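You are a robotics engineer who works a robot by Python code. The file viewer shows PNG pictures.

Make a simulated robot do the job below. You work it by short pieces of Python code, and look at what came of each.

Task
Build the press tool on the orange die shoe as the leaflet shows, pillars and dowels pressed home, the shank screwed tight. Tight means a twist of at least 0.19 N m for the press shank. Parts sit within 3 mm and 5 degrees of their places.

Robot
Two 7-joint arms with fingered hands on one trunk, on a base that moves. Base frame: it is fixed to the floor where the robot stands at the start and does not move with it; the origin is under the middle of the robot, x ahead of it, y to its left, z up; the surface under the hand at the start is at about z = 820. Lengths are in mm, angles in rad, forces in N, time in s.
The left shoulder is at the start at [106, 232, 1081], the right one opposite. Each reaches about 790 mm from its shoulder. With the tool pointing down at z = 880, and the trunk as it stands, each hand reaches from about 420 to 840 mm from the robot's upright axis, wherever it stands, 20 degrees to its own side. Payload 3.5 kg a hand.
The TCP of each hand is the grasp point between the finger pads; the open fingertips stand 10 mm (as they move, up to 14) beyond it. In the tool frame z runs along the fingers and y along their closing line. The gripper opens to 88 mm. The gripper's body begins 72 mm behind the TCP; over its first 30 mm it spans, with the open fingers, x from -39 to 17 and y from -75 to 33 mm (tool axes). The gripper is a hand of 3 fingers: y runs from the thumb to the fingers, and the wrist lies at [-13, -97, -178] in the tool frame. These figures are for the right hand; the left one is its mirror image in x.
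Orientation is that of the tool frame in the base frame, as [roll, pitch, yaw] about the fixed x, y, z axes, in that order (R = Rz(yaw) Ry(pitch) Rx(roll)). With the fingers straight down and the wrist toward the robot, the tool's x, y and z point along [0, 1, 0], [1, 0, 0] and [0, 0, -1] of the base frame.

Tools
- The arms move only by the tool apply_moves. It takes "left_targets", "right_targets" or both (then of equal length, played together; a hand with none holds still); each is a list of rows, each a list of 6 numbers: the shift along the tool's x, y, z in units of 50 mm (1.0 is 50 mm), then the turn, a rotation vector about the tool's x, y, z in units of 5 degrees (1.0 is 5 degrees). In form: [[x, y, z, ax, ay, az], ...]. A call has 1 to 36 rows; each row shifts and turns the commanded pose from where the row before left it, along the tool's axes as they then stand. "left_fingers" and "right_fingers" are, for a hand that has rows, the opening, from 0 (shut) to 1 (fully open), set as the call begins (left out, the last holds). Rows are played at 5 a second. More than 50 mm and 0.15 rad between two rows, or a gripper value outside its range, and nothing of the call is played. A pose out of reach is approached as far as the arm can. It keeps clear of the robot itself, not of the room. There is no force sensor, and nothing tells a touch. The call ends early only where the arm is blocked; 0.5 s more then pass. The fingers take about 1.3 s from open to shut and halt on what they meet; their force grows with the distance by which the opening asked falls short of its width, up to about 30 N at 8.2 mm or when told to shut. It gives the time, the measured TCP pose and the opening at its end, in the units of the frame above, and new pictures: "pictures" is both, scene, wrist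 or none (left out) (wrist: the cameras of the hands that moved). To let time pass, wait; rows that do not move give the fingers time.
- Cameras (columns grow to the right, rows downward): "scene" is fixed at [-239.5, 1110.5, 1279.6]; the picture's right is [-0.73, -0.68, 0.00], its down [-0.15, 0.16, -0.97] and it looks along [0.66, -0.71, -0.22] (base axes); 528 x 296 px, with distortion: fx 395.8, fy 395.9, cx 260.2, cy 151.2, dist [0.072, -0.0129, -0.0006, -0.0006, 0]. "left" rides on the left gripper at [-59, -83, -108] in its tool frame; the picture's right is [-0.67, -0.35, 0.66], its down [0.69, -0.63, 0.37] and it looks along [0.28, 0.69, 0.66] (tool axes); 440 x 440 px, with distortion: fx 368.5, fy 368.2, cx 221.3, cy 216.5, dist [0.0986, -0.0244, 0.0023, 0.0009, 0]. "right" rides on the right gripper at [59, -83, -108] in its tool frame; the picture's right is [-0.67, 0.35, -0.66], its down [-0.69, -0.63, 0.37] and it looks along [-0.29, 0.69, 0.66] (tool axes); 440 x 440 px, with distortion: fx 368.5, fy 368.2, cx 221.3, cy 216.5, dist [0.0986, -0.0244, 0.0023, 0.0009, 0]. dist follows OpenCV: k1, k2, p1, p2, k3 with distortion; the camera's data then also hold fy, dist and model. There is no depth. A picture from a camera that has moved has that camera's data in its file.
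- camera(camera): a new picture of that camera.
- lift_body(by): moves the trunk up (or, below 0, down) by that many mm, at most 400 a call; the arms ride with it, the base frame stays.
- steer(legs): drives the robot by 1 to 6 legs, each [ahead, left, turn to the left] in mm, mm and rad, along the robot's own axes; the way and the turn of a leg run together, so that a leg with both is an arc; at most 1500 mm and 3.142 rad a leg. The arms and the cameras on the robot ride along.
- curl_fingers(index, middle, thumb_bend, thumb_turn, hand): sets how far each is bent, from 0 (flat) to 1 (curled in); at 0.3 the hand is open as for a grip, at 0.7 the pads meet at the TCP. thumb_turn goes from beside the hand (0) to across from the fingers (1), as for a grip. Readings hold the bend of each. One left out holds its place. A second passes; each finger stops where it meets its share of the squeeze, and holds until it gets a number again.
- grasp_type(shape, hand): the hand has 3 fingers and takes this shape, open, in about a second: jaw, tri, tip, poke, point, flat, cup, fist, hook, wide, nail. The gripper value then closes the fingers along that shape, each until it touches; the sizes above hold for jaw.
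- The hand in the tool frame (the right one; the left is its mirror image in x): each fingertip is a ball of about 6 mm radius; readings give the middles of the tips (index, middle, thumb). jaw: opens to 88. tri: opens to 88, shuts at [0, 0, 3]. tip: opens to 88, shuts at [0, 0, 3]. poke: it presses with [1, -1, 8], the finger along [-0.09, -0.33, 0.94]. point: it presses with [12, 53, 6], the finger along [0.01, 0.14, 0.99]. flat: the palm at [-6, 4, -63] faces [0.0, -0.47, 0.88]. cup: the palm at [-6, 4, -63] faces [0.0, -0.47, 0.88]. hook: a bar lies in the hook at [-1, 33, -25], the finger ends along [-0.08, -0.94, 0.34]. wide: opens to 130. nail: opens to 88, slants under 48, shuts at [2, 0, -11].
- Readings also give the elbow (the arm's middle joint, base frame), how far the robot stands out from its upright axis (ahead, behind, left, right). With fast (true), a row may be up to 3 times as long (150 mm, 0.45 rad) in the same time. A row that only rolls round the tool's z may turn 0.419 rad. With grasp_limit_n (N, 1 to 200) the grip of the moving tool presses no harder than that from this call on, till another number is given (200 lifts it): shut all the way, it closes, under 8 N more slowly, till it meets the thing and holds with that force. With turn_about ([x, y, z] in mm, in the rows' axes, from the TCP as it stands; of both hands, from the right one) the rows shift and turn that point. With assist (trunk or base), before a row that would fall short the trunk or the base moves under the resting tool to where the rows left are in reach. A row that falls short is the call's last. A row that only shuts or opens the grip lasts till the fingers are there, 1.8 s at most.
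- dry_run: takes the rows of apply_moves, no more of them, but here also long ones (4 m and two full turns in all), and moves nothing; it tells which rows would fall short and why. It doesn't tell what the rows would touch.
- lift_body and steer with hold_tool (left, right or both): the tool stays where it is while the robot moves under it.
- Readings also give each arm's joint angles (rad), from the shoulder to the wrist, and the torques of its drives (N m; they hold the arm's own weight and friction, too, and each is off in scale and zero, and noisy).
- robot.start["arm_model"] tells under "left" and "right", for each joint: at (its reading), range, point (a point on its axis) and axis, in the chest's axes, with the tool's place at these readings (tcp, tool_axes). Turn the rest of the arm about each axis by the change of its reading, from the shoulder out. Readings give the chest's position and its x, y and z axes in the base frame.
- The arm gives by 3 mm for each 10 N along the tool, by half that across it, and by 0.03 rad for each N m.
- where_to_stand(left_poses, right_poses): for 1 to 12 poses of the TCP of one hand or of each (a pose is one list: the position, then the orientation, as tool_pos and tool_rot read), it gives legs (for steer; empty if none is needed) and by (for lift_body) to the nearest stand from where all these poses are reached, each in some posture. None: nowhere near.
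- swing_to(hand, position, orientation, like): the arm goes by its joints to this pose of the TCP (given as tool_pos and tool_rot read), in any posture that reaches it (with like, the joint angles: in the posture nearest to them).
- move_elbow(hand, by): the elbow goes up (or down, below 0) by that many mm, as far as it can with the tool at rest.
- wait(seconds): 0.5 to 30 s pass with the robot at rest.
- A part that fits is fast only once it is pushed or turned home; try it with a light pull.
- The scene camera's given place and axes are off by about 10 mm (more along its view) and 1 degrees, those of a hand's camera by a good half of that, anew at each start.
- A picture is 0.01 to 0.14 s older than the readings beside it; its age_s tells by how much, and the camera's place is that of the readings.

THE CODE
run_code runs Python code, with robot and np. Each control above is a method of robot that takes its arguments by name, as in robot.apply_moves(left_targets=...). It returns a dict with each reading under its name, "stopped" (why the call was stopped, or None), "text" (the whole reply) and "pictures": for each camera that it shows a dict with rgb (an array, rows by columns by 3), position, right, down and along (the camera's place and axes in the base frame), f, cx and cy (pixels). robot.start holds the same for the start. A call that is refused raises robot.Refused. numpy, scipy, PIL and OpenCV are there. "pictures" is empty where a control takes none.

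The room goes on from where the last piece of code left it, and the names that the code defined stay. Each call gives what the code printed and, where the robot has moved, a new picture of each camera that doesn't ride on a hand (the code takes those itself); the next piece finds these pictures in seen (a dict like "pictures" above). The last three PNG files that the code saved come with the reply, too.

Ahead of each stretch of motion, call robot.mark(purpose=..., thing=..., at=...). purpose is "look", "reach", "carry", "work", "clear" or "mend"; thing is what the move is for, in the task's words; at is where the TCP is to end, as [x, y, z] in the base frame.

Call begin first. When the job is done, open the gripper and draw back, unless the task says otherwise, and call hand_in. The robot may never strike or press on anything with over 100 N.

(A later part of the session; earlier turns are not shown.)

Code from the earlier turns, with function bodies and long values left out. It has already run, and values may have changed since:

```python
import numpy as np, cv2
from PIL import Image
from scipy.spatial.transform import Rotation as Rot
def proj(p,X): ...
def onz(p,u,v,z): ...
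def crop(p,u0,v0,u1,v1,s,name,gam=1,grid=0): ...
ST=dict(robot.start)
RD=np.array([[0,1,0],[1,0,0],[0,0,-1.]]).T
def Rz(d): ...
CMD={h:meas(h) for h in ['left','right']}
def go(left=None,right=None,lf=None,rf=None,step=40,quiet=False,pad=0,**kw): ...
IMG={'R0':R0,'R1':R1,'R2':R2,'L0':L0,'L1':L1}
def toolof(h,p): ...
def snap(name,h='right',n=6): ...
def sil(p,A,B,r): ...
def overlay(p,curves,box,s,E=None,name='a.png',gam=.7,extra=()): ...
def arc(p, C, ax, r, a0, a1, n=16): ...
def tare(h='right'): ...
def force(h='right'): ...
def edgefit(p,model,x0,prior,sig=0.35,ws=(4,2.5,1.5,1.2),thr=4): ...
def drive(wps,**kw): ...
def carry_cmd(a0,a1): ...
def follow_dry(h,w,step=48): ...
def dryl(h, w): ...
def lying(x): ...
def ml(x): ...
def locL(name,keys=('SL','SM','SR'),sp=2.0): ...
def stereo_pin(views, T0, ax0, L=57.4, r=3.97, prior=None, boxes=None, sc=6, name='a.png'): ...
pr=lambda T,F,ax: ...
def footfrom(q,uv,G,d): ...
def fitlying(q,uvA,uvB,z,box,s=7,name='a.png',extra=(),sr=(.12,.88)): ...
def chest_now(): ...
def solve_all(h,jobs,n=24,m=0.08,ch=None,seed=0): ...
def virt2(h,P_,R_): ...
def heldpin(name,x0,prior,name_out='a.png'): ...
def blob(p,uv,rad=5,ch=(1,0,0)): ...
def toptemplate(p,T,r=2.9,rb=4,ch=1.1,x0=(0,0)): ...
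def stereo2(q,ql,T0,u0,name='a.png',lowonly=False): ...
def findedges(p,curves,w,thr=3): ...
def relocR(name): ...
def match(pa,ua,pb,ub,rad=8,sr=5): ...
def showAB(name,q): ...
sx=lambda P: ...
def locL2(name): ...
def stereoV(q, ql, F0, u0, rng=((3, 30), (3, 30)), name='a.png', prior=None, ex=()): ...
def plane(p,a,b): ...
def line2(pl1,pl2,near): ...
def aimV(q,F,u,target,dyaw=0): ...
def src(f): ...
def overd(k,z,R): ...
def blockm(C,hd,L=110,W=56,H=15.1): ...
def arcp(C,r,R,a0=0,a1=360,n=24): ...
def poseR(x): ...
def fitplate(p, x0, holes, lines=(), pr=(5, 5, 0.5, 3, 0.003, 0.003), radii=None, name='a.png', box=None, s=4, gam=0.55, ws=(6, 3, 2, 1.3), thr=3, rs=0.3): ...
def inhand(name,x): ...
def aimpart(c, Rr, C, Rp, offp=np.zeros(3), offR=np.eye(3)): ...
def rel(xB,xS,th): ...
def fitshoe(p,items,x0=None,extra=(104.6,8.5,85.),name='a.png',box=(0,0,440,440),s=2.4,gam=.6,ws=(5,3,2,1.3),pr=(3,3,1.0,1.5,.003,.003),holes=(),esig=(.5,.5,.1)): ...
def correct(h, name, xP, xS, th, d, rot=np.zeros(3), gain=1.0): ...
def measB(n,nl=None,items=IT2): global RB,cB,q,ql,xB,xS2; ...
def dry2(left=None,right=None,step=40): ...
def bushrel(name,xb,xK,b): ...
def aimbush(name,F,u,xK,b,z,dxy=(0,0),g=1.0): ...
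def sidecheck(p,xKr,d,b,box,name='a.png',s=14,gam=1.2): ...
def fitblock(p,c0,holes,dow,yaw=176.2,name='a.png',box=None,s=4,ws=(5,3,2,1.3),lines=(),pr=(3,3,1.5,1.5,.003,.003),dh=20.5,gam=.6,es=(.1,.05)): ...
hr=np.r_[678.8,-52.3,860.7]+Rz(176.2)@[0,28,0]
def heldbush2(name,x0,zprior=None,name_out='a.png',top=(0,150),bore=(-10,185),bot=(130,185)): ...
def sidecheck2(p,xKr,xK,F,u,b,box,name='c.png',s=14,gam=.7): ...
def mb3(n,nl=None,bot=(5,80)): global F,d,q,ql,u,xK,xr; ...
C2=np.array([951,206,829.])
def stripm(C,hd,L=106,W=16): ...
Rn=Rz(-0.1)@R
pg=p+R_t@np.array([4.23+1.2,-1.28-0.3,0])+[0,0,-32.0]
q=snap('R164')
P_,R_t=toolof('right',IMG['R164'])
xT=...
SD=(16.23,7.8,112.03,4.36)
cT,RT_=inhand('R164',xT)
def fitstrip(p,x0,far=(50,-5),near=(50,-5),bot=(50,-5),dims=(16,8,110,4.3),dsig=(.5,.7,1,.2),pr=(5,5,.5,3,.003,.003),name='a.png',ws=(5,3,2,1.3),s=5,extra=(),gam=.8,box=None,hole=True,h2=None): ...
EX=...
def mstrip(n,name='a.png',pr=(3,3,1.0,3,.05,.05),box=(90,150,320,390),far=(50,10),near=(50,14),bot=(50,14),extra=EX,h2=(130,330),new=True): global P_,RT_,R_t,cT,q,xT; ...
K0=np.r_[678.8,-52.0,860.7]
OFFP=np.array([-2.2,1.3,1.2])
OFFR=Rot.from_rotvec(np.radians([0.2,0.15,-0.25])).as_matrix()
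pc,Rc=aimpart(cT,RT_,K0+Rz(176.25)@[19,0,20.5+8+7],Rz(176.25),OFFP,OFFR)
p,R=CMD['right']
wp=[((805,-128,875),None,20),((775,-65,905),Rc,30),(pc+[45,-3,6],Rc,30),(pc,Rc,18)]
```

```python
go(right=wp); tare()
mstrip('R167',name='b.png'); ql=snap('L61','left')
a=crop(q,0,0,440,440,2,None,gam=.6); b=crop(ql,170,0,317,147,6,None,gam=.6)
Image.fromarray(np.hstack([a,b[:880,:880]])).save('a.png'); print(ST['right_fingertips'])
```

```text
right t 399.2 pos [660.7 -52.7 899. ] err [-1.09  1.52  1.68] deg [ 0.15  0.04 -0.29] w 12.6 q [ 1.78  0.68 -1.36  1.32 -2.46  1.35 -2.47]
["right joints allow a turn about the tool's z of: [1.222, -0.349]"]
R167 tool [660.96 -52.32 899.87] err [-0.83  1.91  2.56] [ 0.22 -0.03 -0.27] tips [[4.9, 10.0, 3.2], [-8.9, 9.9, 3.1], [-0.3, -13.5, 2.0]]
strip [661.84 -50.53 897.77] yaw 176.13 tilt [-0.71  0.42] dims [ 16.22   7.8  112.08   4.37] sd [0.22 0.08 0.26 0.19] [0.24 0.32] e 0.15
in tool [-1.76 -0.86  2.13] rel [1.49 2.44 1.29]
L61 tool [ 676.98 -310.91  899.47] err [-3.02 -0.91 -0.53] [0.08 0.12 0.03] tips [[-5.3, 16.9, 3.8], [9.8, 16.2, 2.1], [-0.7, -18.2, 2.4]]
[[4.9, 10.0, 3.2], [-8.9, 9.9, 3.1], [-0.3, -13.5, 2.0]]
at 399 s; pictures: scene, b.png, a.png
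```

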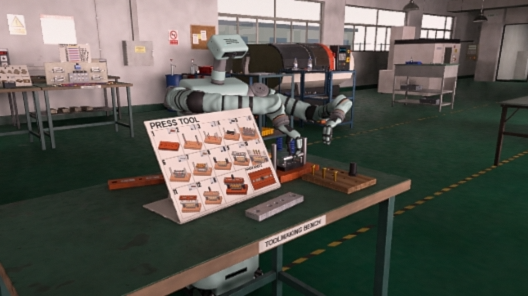

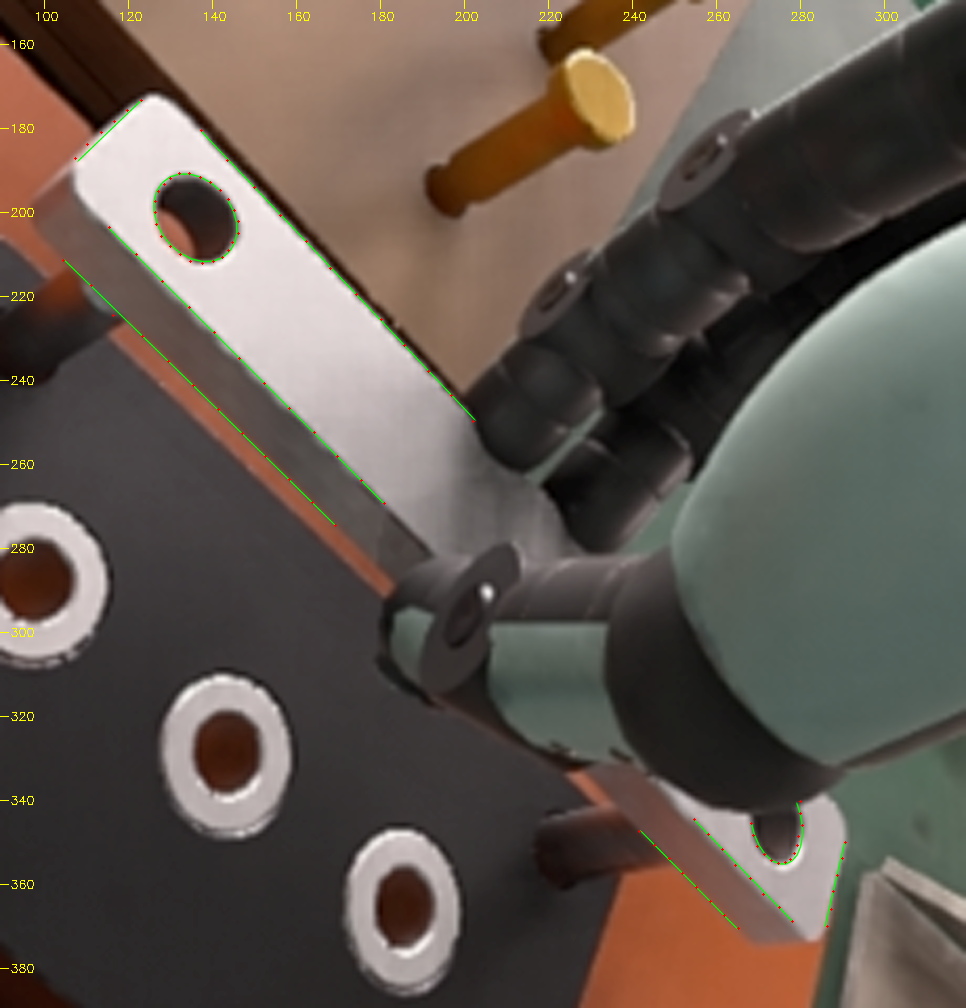

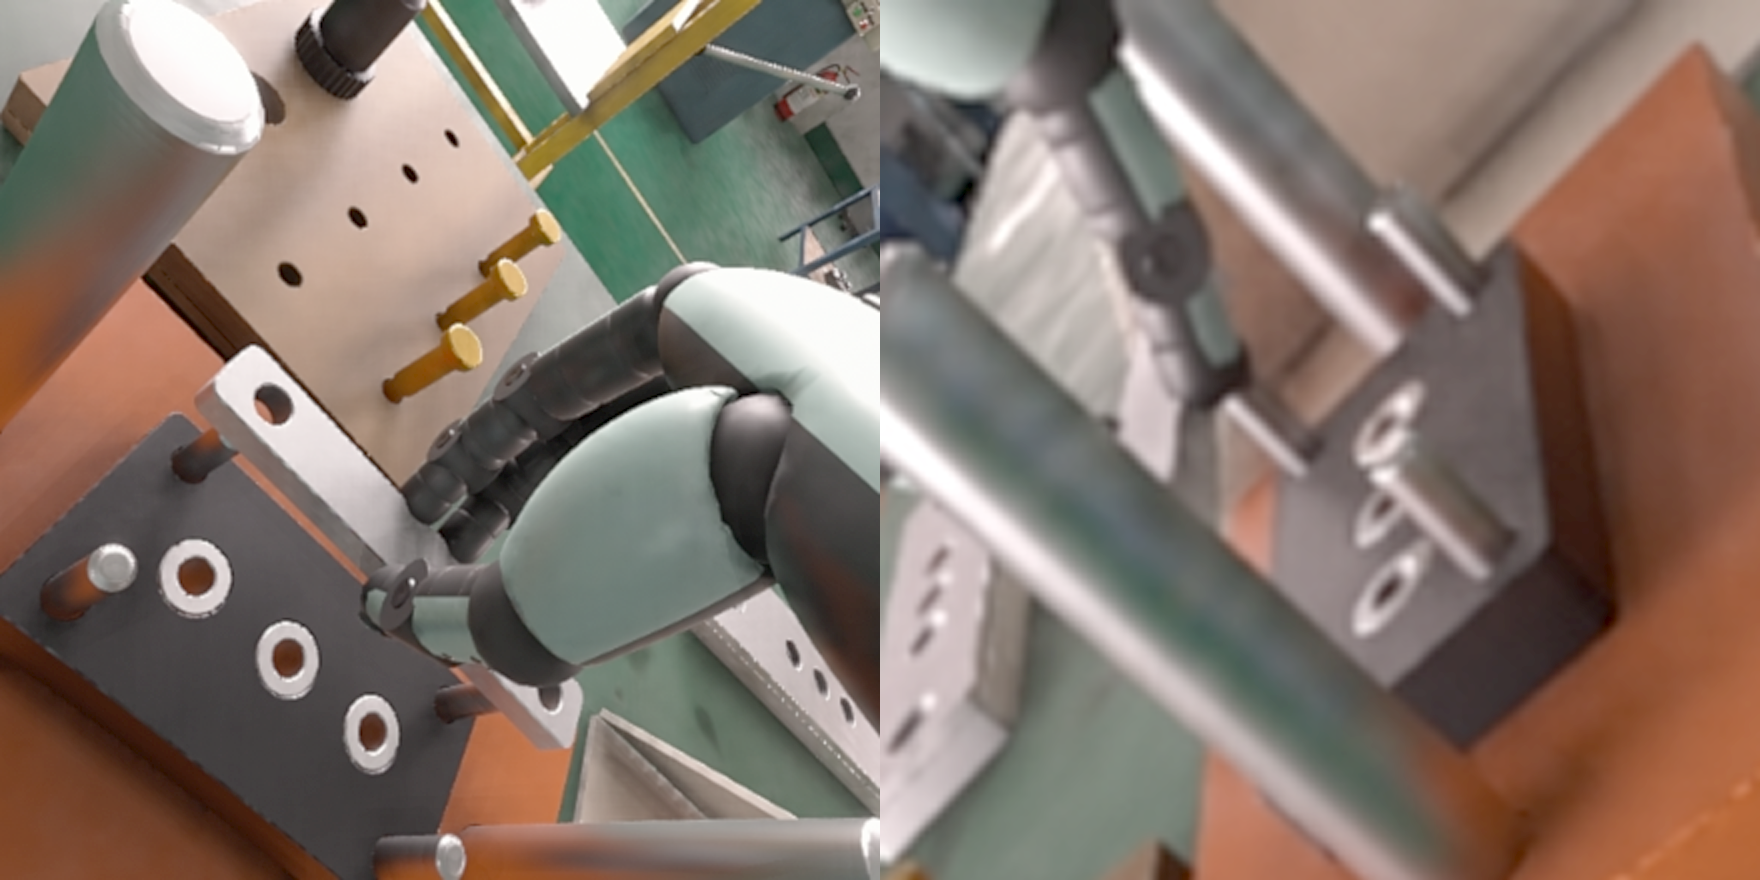

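```python
def fitblock2(p,x0,bores,dow,name='a.png',box=None,s=3,ws=(5,3,2,1.3),lines=(),pr=(3,3,1.5,1.5,.003,.003),gam=.6,rb=4.2):
    x0=np.r_[x0[:6],rb,20.5]
    def m(x):
        R=poseR(x); C=x[:3]; up=R[:,2]; out=[arcp(C+R@[0,h[0],0],x[6],R,*h[1:3],20) for h in bores]
        for dd in dow:
            a,b,z0,z1=dd[:4]; B=C+R@[a,b,0]; out+=[B+o+np.linspace(z0,z1,8)[:,None]*up for o in sil(p,B,B+up*20,4)]
            if len(dd)==4: out+=[arc(p,B+up*(x[7]-0.3),up,3.7,130,230,8)]
        return out+[C+np.linspace(np.array(a,float),np.array(b,float),10)@R.T for a,b in lines]
    x,sd,E,e=edgefit(p,m,x0,lambda x:np.r_[(x[:6]-x0[:6])/np.array(pr),(x[6:]-x0[6:])/[.2,.2]],ws=ws,thr=3)
    print('block',x[:3],'yaw %.2f'%x[3],'tilt',np.degrees(x[4:6]),x[6:],'sd',sd[:4].round(2),np.degrees(sd[4:6]).round(2),'e %.2f'%e)
    U=proj(p,np.vstack(m(x)))
    if box is None: box=(max(0,int(U[:,0].min())-15),max(0,int(U[:,1].min())-15),min(440,int(U[:,0].max())+15),min(440,int(U[:,1].max())+15))
    if name: overlay(p,m(x),box,s,E,name=name,gam=gam)
    return x
BO=[(28,0,345),(0,0,345),(-28,0,345)]
xK=fitblock2(q,np.r_[K0,176.25,0,0],BO,[(-19,45,3,17),(19,45,2,11,0),(19,-45,2,12,0),(-19,-45,3,16,0)],ws=(6,4,2.5,1.5,1.2))
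def holesrel(xP,xK,th,pts,off=(0,0)):
    Rs=poseR(xK); Rp=poseR(xP); out=[]
    for a,b in pts:
        d=Rs.T@(xP[:3]+Rp@[a,b,-th]-xK[:3])-[a+off[0],b+off[1],20.5]; out.append(d); print('hole',(a,b),'rel dowel top',d)
    print('rot',np.degrees(Rot.from_matrix(Rs.T@Rp).as_rotvec())); return np.array(out)
holesrel(xT,xK,7.8,[(0,45),(0,-45)],(19,0))
```

```text
block [678.53 -50.86 860.96] yaw 176.22 tilt [0.14 0.06] [ 4.31 20.51] sd [0.08 0.06 0.15 0.06] [0.11 0.13] e 0.24
hole (0, 45) rel dowel top [-2.17  0.8   9.18]
hole (0, -45) rel dowel top [-2.31  0.81  7.81]
rot [ 0.87 -0.31 -0.09]
at 399 s; pictures: a.png
```

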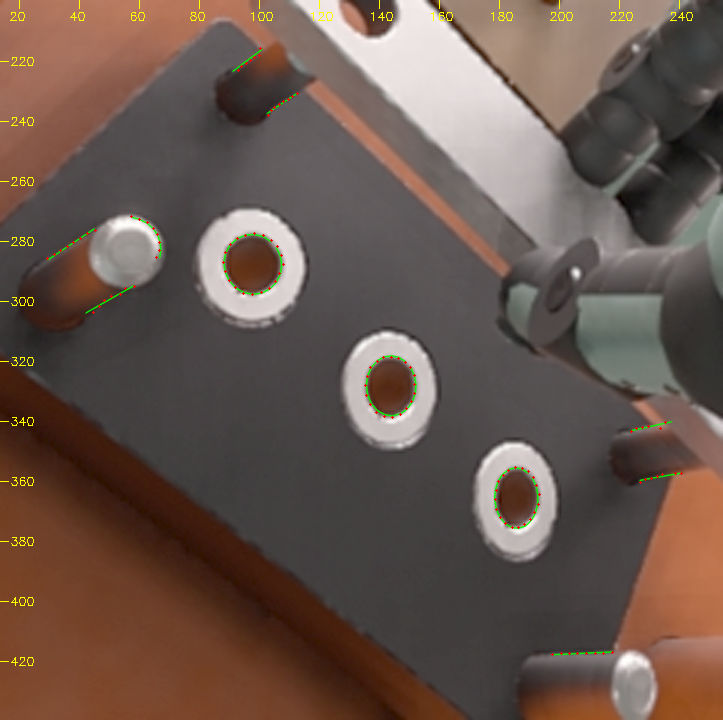

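```python
pn,Rn=correct('right','R167',xT,xK,7.8,(19,0,20.5+1.5))
go(right=[(pn+[0,0,2.5],Rn,5),(pn,Rn,2.5)]); force()
DN=[(-19,45,3,17),(19,45,2,8,0),(19,-45,2,8,0)]
def ms2(n,dow=DN,a=19,bores=BO):
    global xK,hr
    mstrip(n,name='b.png')
    xK=fitblock2(q,xK,bores,dow,ws=(6,4,2.5,1.5,1.2),name='a.png'); hr=holesrel(xT,xK,7.8,[(0,45),(0,-45)],(a,0))
ms2('R168')
```

```text
right t 400.2 pos [659.5 -51.7 890. ] err [-0.05  1.71 -0.29] deg [ 0.16  0.31 -0.2 ] w 12.6 q [ 1.76  0.66 -1.35  1.29 -2.5   1.35 -2.48]
["right joints allow a turn about the tool's z of: [1.222, -0.349]"]
force on thing ~ [1.2 0.7 1.5] dtau [ 1.12  0.46  0.07 -0.24  0.06  0.07 -0.04]
R168 tool [659.27 -52.33 890.65] err [-0.28  1.08  0.36] [ 0.2   0.28 -0.35] tips [[4.9, 10.0, 3.2], [-8.9, 9.9, 3.1], [-0.3, -13.5, 2.0]]
strip [660.33 -50.62 888.75] yaw 176.36 tilt [-0.25  0.19] dims [ 16.22   7.8  112.08   4.36] sd [0.22 0.09 0.26 0.19] [0.24 0.32] e 0.19
in tool [-1.67 -1.04  1.95] rel [1.68 2.81 1.06]
block [678.96 -51.64 859.76] yaw 176.20 tilt [0.35 0.16] [ 4.3  20.34] sd [0.09 0.06 0.16 0.05] [0.11 0.14] e 0.27
hole (0, 45) rel dowel top [-0.37  0.12  1.1 ]
hole (0, -45) rel dowel top [-0.12  0.12  0.16]
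rot [0.6  0.01 0.16]
at 400 s; pictures: scene, b.png, a.png
```

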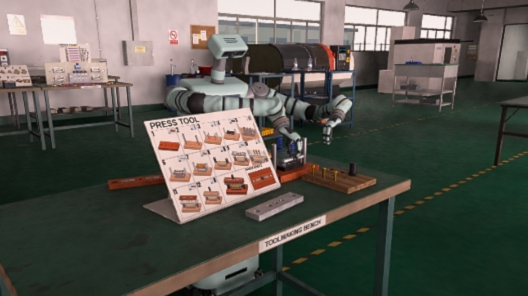

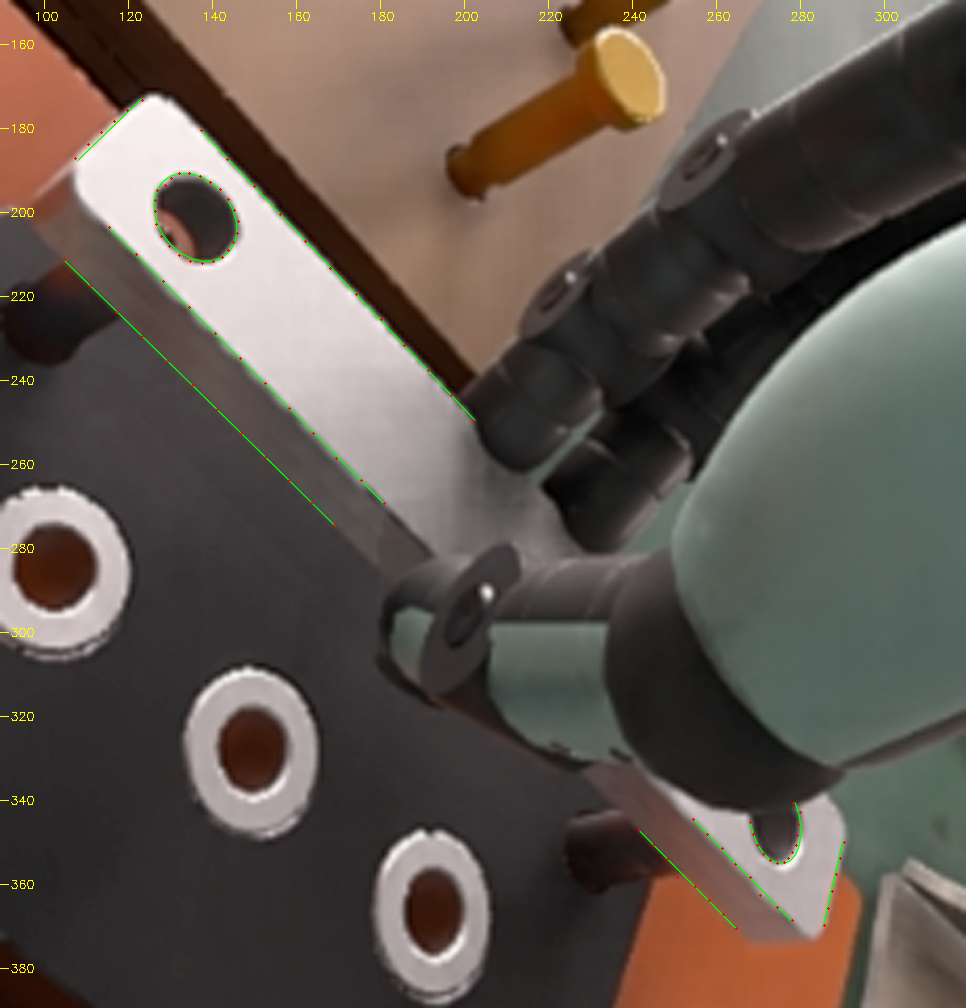

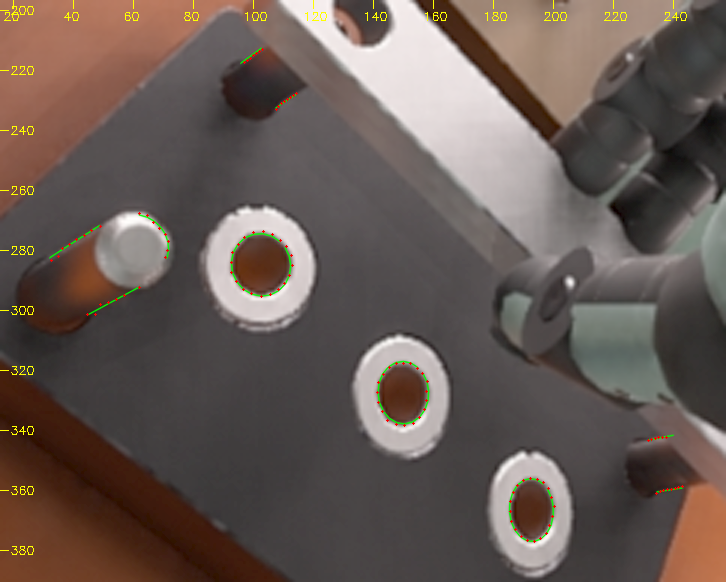

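```python
p,R=CMD['right']; tare(); Rs=poseR(xK)
go(right=[(p+Rs@[0.15,0,-3.5],R,1.2)]); force()
ms2('R169',dow=[(-19,45,3,17),(19,45,1,5,0),(19,-45,1,5,0)]); print(ST['right_fingertips'])
```

```text
right t 401.4 pos [659.3 -51.1 888.7] err [-0.09  2.28  1.91] deg [ 0.16  0.31 -0.32] w 10.3 q [ 1.75  0.65 -1.35  1.29 -2.5   1.35 -2.48]
["right joints allow a turn about the tool's z of: [1.222, -0.349]"]
force on thing ~ [-1.5 -0.9 -2.3] dtau [-1.09 -1.2  -0.2  -0.39  0.07 -0.01 -0.06]
R169 tool [657.45 -51.35 888.94] err [-1.94  2.03  2.14] [ 0.14  0.25 -0.21] tips [[5.2, 4.7, 1.1], [-8.8, 5.9, 0.8], [0.8, -4.3, 1.0]]
strip [660.15 -49.52 886.89] yaw 176.49 tilt [ -2.86 -10.43] dims [ 16.23   7.81 112.03   4.3 ] sd [0.61 0.16 0.75 0.92] [0.87 0.43] e 0.26
in tool [-1.85 -2.68  2.05] rel [12.39  4.8   0.88]
block [678.84 -51.24 860.58] yaw 176.01 tilt [ 0.36 -0.  ] [ 4.29 20.8 ] sd [0.1  0.08 0.18 0.06] [0.12 0.14] e 0.27
hole (0, 45) rel dowel top [-1.88 -0.28  0.15]
hole (0, -45) rel dowel top [-1.45 -0.19 -3.87]
rot [ 2.53 10.61  0.51]
[[5.2, 4.7, 1.1], [-8.8, 5.9, 0.8], [0.8, -4.3, 1.0]]
at 401 s; pictures: scene, b.png, a.png
```

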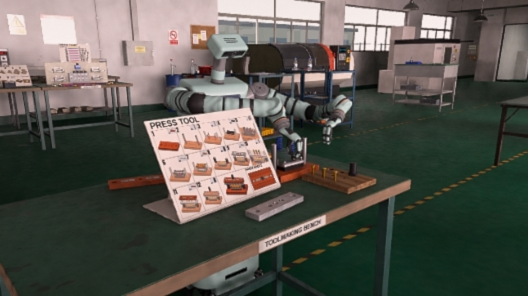

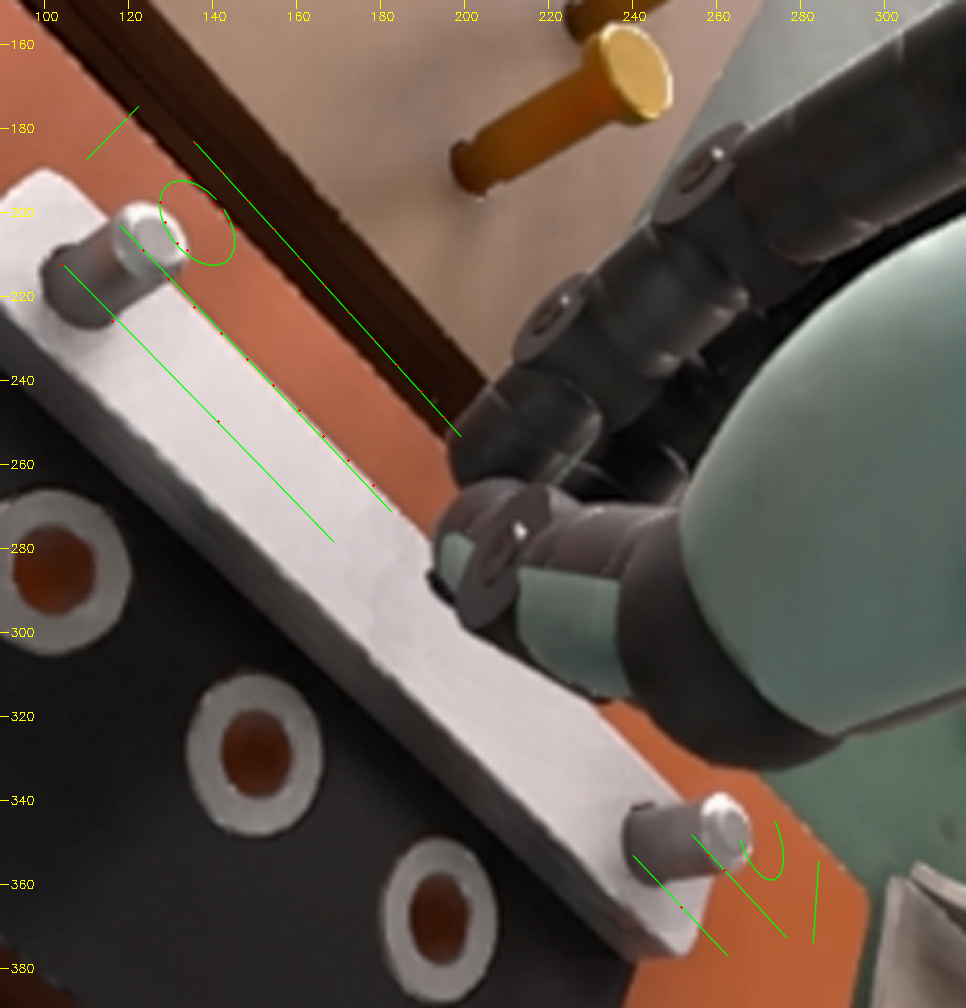

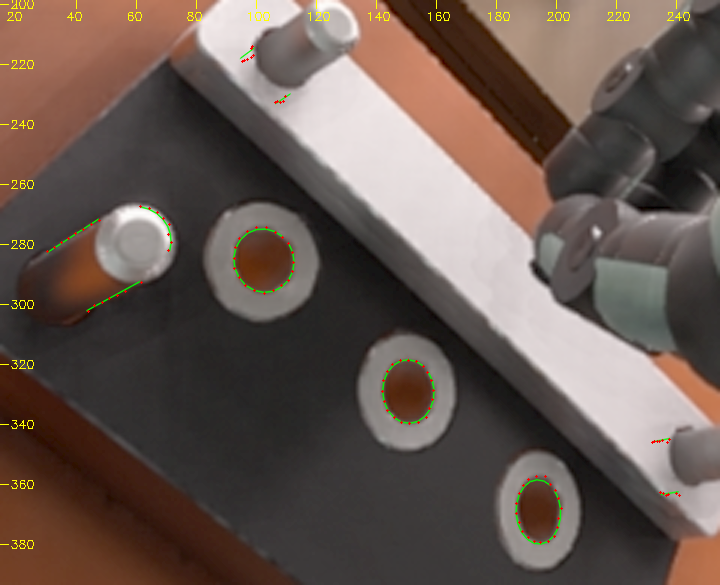

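```python
xK=fitblock2(q,xK,BO,[(-19,45,3,17),(19,45,11,18),(19,-45,11,18)],ws=(3,2.5,1.5,1.2),name=None)
x1=fitstrip(q,np.r_[xK[:3]+poseR(xK)@[19,0,7.8],xK[3:6]],far=(35,0),near=(50,-50),bot=(50,-50),dims=SD,dsig=(.03,.05,.05,.05),pr=(.3,.3,3,.3,.02,.005),hole=False,extra=EX[:1],name='a.png',s=4,ws=(3,2,1.3)); rel(x1,xK,7.8)
p,R=CMD['right']; R2=Rz(114.9)@RD
for mid in [((800,-30,925),Rz(165)@RD),((800,-30,925),Rz(176)@RD)]:
    wr=[(p+[0,0,15],R,15),((720,-52,915),None),mid,((900,110,915),Rz(135)@RD),(np.r_[C2[:2],865],R2),(np.r_[C2[:2],829],R2)]
    print(dry2(None,wr))
```

```text
block [678.97 -51.6  861.13] yaw 176.54 tilt [-0.17 -0.26] [ 4.3  20.96] sd [0.08 0.06 0.15 0.05] [0.09 0.11] e 0.24
strip [659.64 -50.88 869.54] yaw 176.40 tilt [-0.02 -0.35] dims [ 16.22   7.79 112.03   4.36] sd [0.18 0.07 0.26 0.17] [0.25 0.25] e 0.08
part bottom centre in shoe frame [19.29  0.45  0.69] rot [-0.15  0.08 -0.13]
(15, 'every row is in reach\nright fingertips at the last pose, as now bent (base frame): [[944.0, 209.0, 830.0], [957.0, 214.0, 830.0], [951.0, 202.0, 831.0]]')
(16, 'every row is in reach\nright fingertips at the last pose, as now bent (base frame): [[944.0, 209.0, 830.0], [957.0, 215.0, 830.0], [951.0, 202.0, 831.0]]')
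at 401 s; pictures: scene, a.png
```

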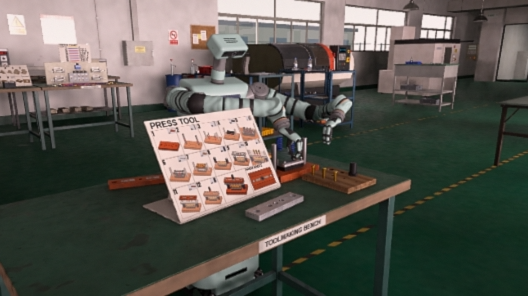

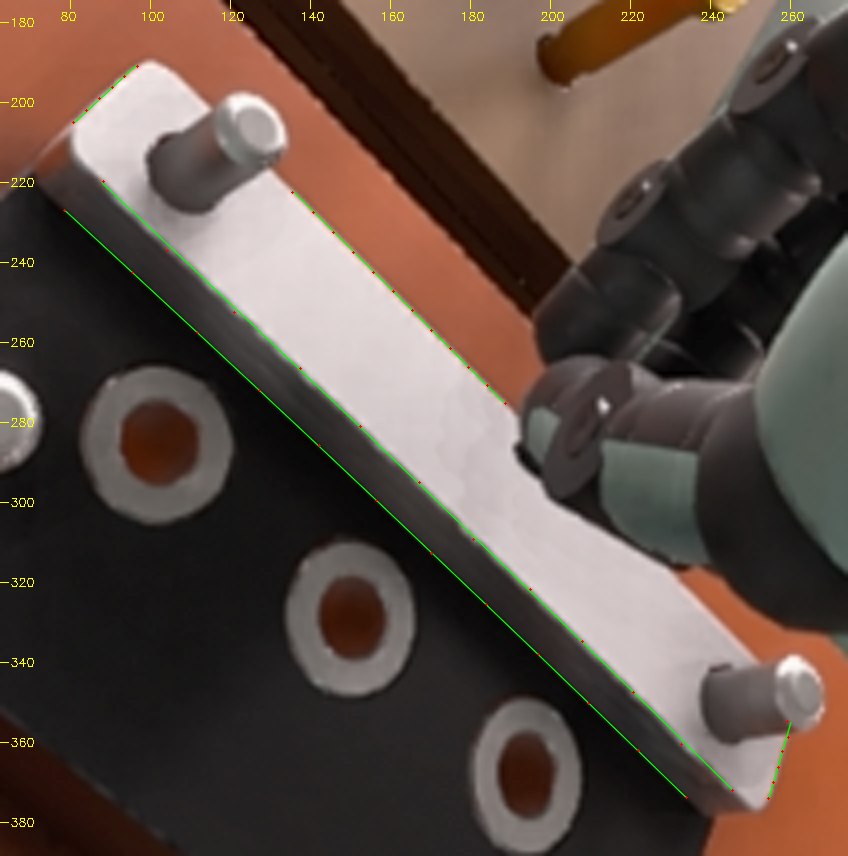

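```python
robot.mark(purpose="reach",thing="guide strip",at=[951,206,829])
wr=[(p+[0,0,15],R,15),((720,-52,915),None),((800,-30,925),Rz(165)@RD),((900,110,915),Rz(135)@RD),(np.r_[C2[:2],863],R2,30)]
go(right=wr,rf=0.35,grasp_limit_n=200)
q=snap('R170'); overlay(q,stripm(C2,114.9,112),(0,0,440,440),2.4,name='a.png',gam=.8);
```

```text
right t 405.7 pos [950.3 206.9 866.5] err [-0.7  0.9  3.5] deg [ 0.08  0.04 -0.34] w 29.7 q [ 1.63  1.63 -1.53  2.39 -2.77  1.96 -1.59]
["right joints allow a turn about the tool's z of: [5.236, -1.396]"]
R170 tool [949.78 206.7  864.16] err [-1.22  0.7   1.16] [ 0.03 -0.01 -0.24] tips [[4.6, 20.8, 2.6], [-9.4, 20.7, 2.1], [-0.6, -22.1, 2.8]]
at 406 s; pictures: scene, a.png
```

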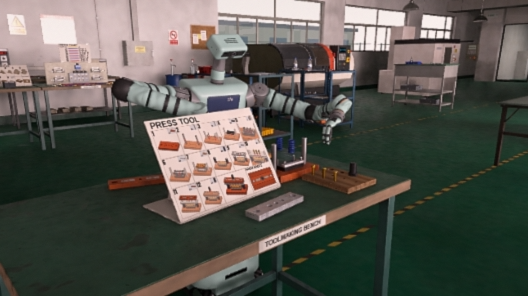

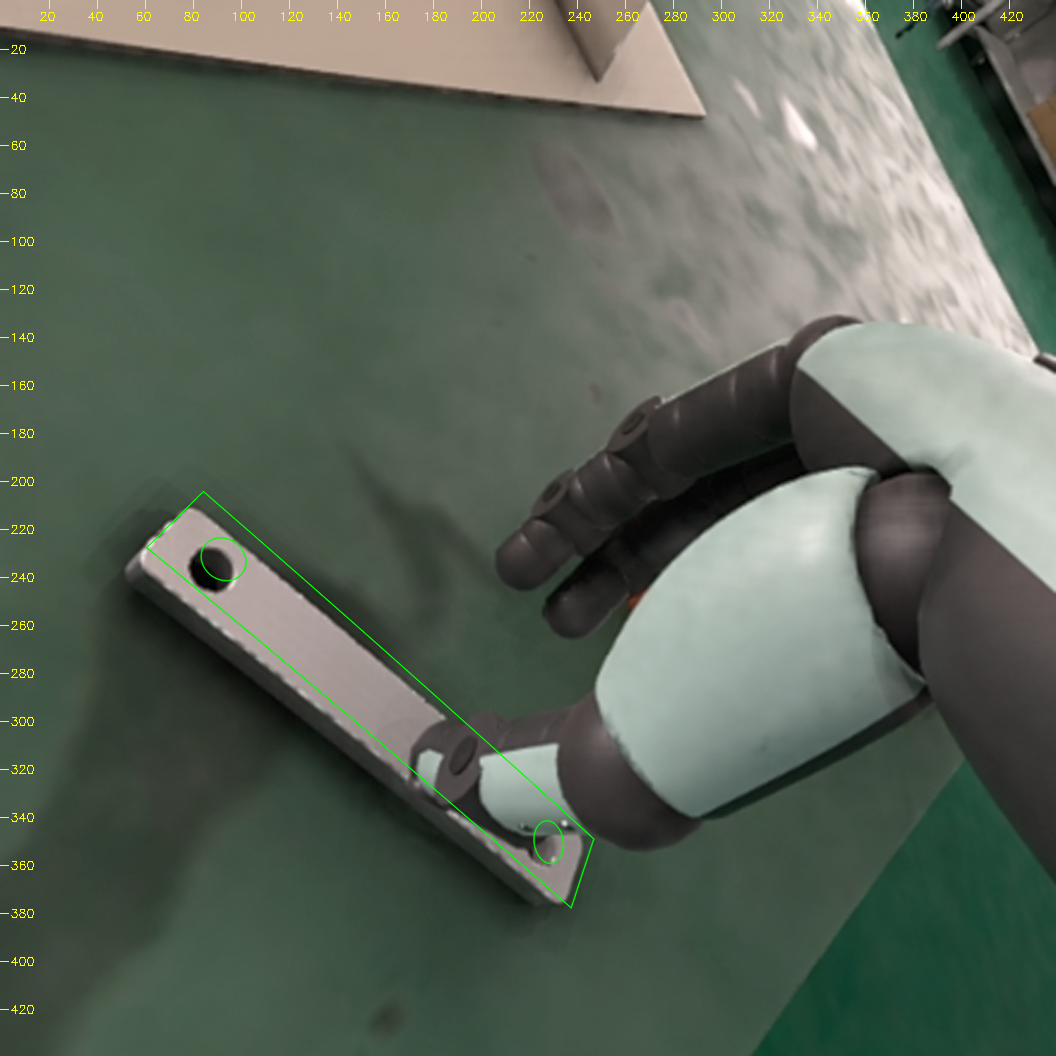

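```python
h0=onz(q,87.5,237,828.3); xT=fitstrip(q,np.r_[h0-Rz(114.9)@[0,45,0],114.9,0,0],far=(50,-5),near=(50,-50),bot=(50,-50),dims=SD,dsig=(.03,.05,.05,.05),pr=(5,5,1.5,3,.003,.003),extra=EX[:1],name='b.png',s=4)
P_,R_t=toolof('right',IMG['R170']); cT,RT_=inhand('R170',xT)
p,R=CMD['right']; dyaw=xT[3]-np.degrees(np.arctan2(R_t[1,1],R_t[0,1]))%360; print(dyaw)
Rn=Rz(dyaw)@R
pg=p+R_t@np.array([cT[0]+1.2,cT[1]-0.0,0])+[0,0,-(cT[2]-3.2)]
go(right=[(pg+[0,0,8],Rn,12),(pg,Rn,4)],rf=0.3); tare()
go(right=[(pg+[0,0,-5],Rn,1.7)]); force(); print(ST['right_fingertips'])
q=snap('R171'); P_,R_t=toolof('right',IMG['R171'])
xT=fitstrip(q,xT,far=(50,10),near=(50,14),bot=(50,14),dims=SD,dsig=(.03,.05,.05,.05),pr=(5,5,1.5,3,.003,.003),box=(90,150,320,390),extra=EX,s=4); cT,RT_=inhand('R171',xT)
```

```text
strip [951.34 204.77 826.99] yaw 115.97 tilt [0.14 0.07] dims [ 16.24   7.76 112.03   4.27] sd [0.05 0.14 0.23 0.11] [0.16 0.15] e 0.24
in tool [-0.59 -2.42 37.17] rel [-0.13  0.03 -1.31]
1.3148380534751993
right t 406.9 pos [952.1 204.5 831.7] err [0.64 0.95 2.67] deg [-0.01 -0.19 -0.28] w 27.4 q [ 1.55  1.58 -1.57  2.38 -2.84  1.91 -1.52]
["right joints allow a turn about the tool's z of: [5.236, -1.396]"]
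right t 407.9 pos [949.7 203.4 830.3] err [-1.76 -0.15  6.27] deg [ 0.24  0.24 -0.28] w 27.5 q [ 1.54  1.58 -1.57  2.38 -2.85  1.91 -1.51]
["right joints allow a turn about the tool's z of: [5.236, -1.396]"]
force on thing ~ [  0.5  -1.3 -11.4] dtau [-4.5  -1.9  -3.02  1.15  0.91  0.   -0.19]
[[5.4, 19.7, 3.3], [-9.0, 18.9, 2.7], [0.5, -19.6, 2.2]]
R171 tool [950.59 202.96 830.09] err [-0.87 -0.58  6.06] [ 0.18  0.07 -0.28] tips [[5.4, 19.7, 3.3], [-9.0, 18.9, 2.7], [0.5, -19.6, 2.2]]
strip [951.08 203.81 828.5 ] yaw 115.98 tilt [0.31 0.17] dims [ 16.24   7.73 112.06   4.3 ] sd [0.05 0.15 0.18 0.12] [0.16 0.14] e 0.21
in tool [-0.81  0.54  1.6 ] rel [-0.16  0.03 -0.05]
at 408 s; pictures: scene, b.png, a.png
```

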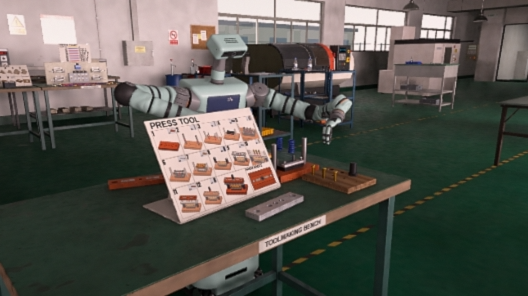

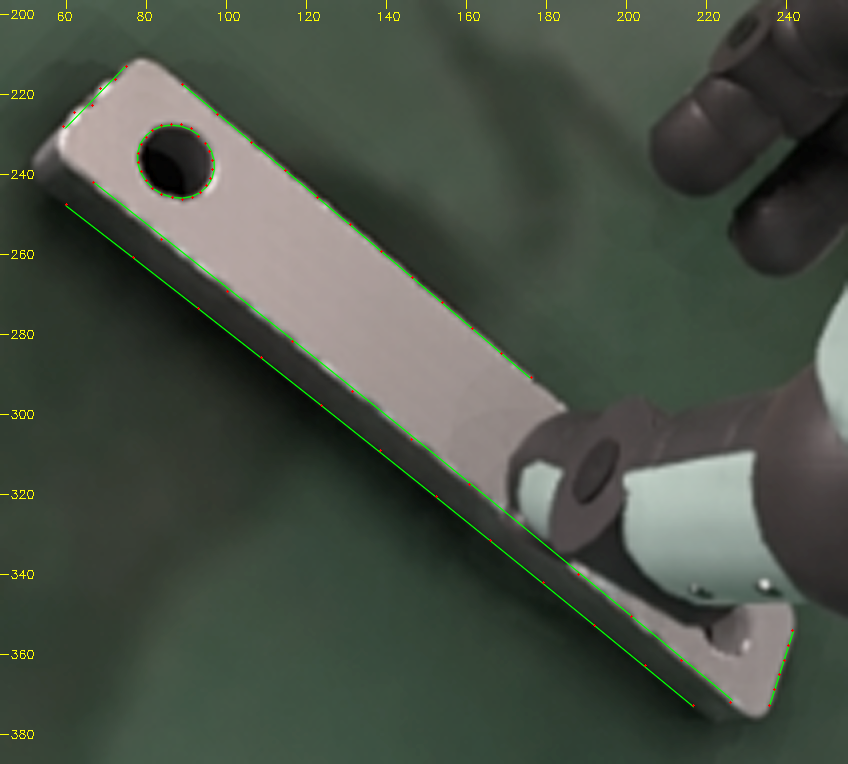

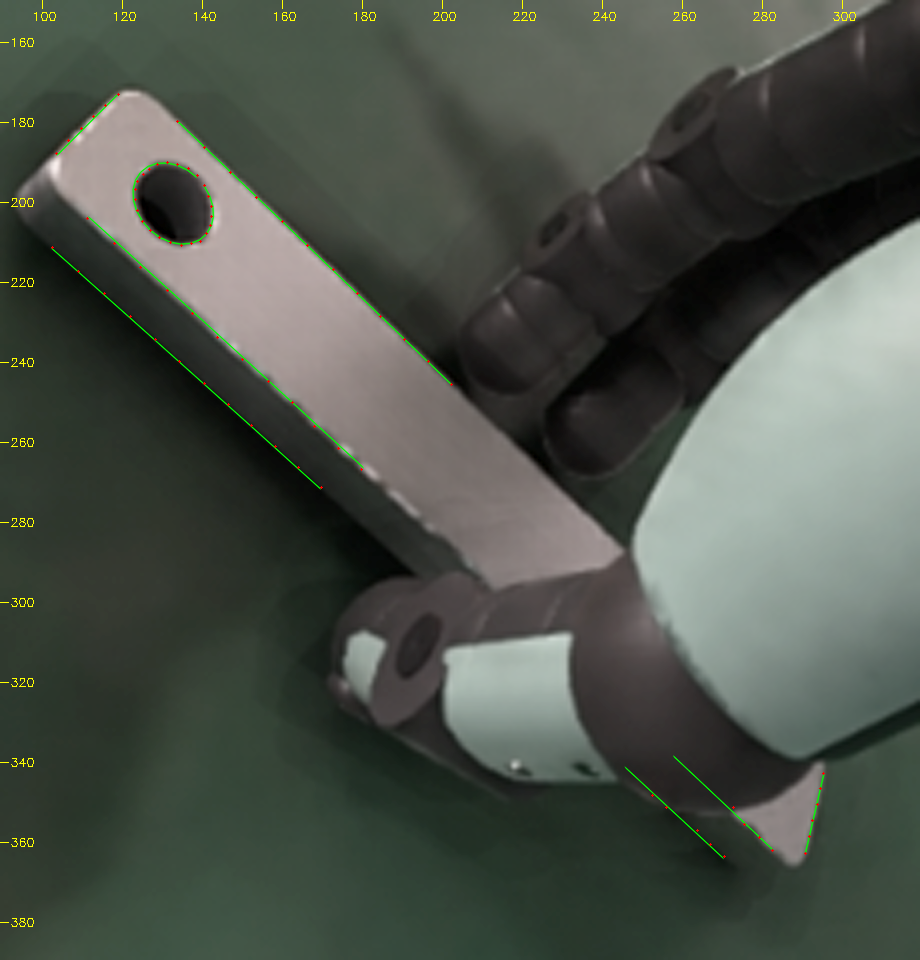

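```python
p,R=CMD['right']
robot.mark(purpose="carry",thing="guide strip",at=[698,-53,885])
p1=p+[0,0,3.0]
go(right=[(p1,R),(p1,R),(p1,R)],rf=0.125,grasp_limit_n=9); print(ST['right_fingertips']); force()
mstrip('R172',name='b.png',pr=(3,3,.3,3,.01,.01),h2=None)
go(right=[(p1+[0,0,3],R,1.5),(p1+[0,0,13],R,5)]); print(ST['right_fingertips'])
mstrip('R173')
```

```text
right t 409.0 pos [949.2 203.3 830.4] err [-2.26 -0.25  3.37] deg [ 0.29  0.14 -0.28] w 14.8 q [ 1.54  1.58 -1.57  2.38 -2.85  1.91 -1.52]
["right joints allow a turn about the tool's z of: [5.236, -1.396]"]
[[4.8, 12.2, 3.5], [-9.1, 12.0, 3.0], [0.4, -13.4, 2.4]]
force on thing ~ [ 0.  -0.9 -3.6] dtau [-1.64 -0.77 -0.72  0.44  0.31 -0.06 -0.04]
R172 tool [949.62 204.18 830.55] err [-1.84  0.63  3.52] [ 0.15  0.04 -0.38] tips [[4.8, 12.2, 3.5], [-9.1, 12.0, 3.0], [0.4, -13.4, 2.4]]
strip [951.02 204.37 828.75] yaw 115.53 tilt [1.18 0.59] dims [ 16.22   7.72 112.06   4.3 ] sd [0.05 0.15 0.19 0.14] [0.3  0.18] e 0.20
in tool [-1.34 -0.44  1.8 ] rel [-1.17  0.04  0.31]
right t 410.2 pos [950.5 204.6 842.9] err [-0.96  1.05  2.87] deg [ 0.11 -0.01 -0.28] w 13.6 q [ 1.57  1.59 -1.55  2.39 -2.82  1.93 -1.55]
["right joints allow a turn about the tool's z of: [5.236, -1.396]"]
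[[4.9, 10.2, 2.8], [-10.4, 11.0, 2.9], [-0.4, -12.8, 2.3]]
R173 tool [950.36 203.26 841.14] err [-1.1  -0.29  1.11] [ 0.07 -0.09 -0.26] tips [[4.9, 10.2, 2.8], [-10.4, 11.0, 2.9], [-0.4, -12.8, 2.3]]
strip [951.64 203.88 838.72] yaw 114.48 tilt [ 1.85 -0.82] dims [ 16.22   7.77 112.07   4.3 ] sd [0.06 0.18 0.24 0.18] [0.37 0.23] e 0.20
in tool [-1.42 -0.01  2.42] rel [-1.3  -1.42  1.47]
at 410 s; pictures: scene, b.png, a.png
```

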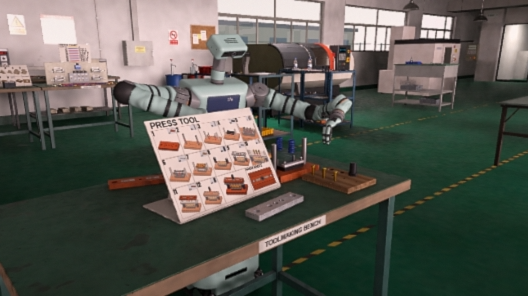

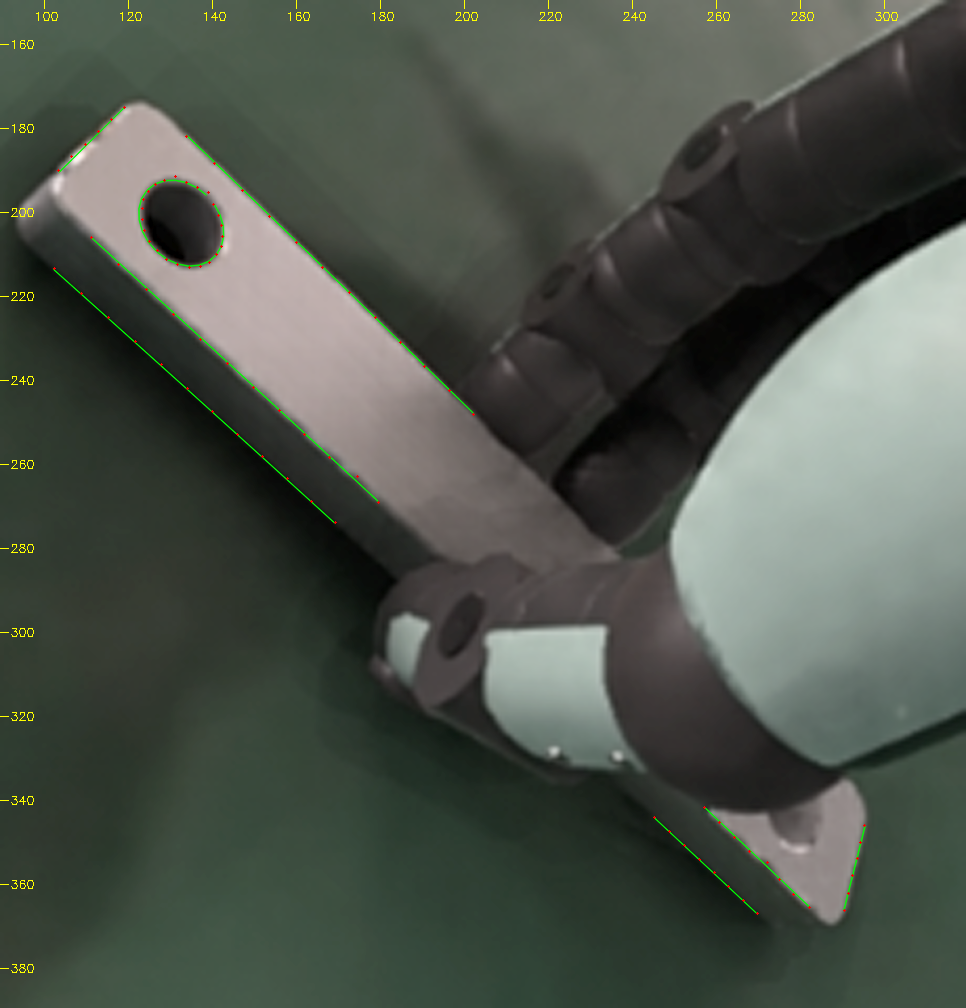

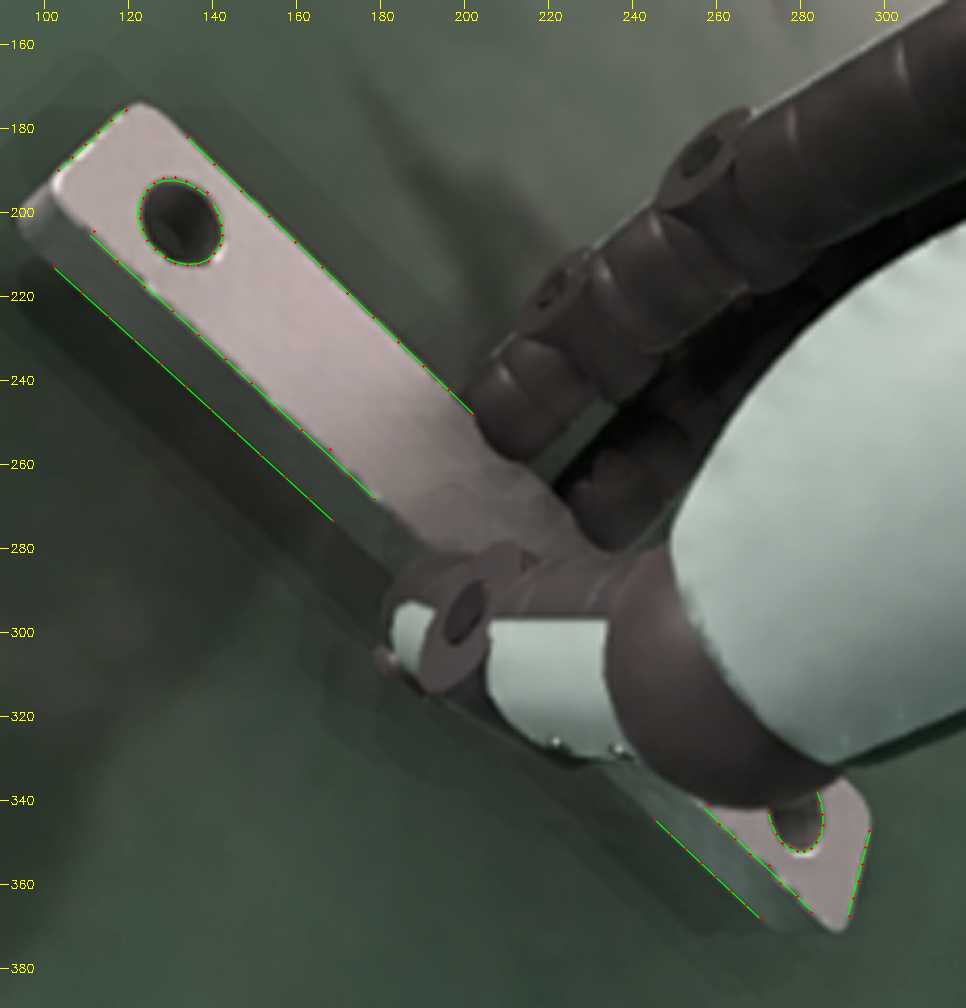

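```python
K0=np.r_[678.8,-51.4,860.6]; OFFP=np.array([-2.0,1.4,1.2])
pc,Rc=aimpart(cT,RT_,K0+Rz(176.25)@[-19,0,20.5+7.8+5],Rz(176.25),OFFP,OFFR)
p,R=CMD['right']
wp=[((940,185,856),None,25),((895,105,868),Rz(22)@R),((830,15,890),Rz(45)@R),(pc+[65,-3,6],Rc),(pc+[15,-1,4],Rc,35),(pc,Rc,10)]
print(follow_dry('right',wp))
go(right=wp); tare()
mstrip('R174',name='b.png'); ql=snap('L62','left')
a=crop(q,0,0,440,440,2,None,gam=.6); b=crop(ql,170,0,317,147,6,None,gam=.6)
Image.fromarray(np.hstack([a,b[:880,:880]])).save('a.png'); print(ST['right_fingertips'])
```

```text
(16, 'every row is in reach\nright fingertips at the last pose, as now bent (base frame): [[687.0, -59.0, 893.0], [688.0, -44.0, 893.0], [711.0, -55.0, 895.0]]')
right t 414.6 pos [698.5 -53.3 894.8] err [-1.14  2.1  -0.35] deg [ 0.32  0.08 -0.09] w 11.5 q [ 1.77  0.77 -1.36  1.49 -2.42  1.38 -2.41]
["right joints allow a turn about the tool's z of: [1.571, -0.524]"]
R174 tool [698.68 -54.55 895.78] err [-0.97  0.85  0.63] [ 0.37 -0.08 -0.04] tips [[5.0, 10.8, 4.1], [-8.9, 10.6, 4.1], [-0.4, -12.8, 2.3]]
strip [699.26 -53.26 892.89] yaw 176.21 tilt [-2.02 -2.13] dims [ 16.22   7.82 112.07   4.37] sd [0.18 0.05 0.25 0.18] [0.24 0.33] e 0.15
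in tool [-1.37 -0.46  2.88] rel [0.71 0.67 1.71]
L62 tool [ 677.18 -310.71  899.77] err [-2.82 -0.71 -0.23] [0.08 0.12 0.03] tips [[-5.3, 16.9, 3.8], [9.8, 16.2, 2.1], [-0.7, -18.2, 2.4]]
[[5.0, 10.8, 4.1], [-8.9, 10.6, 4.1], [-0.4, -12.8, 2.3]]
at 415 s; pictures: scene, b.png, a.png
```

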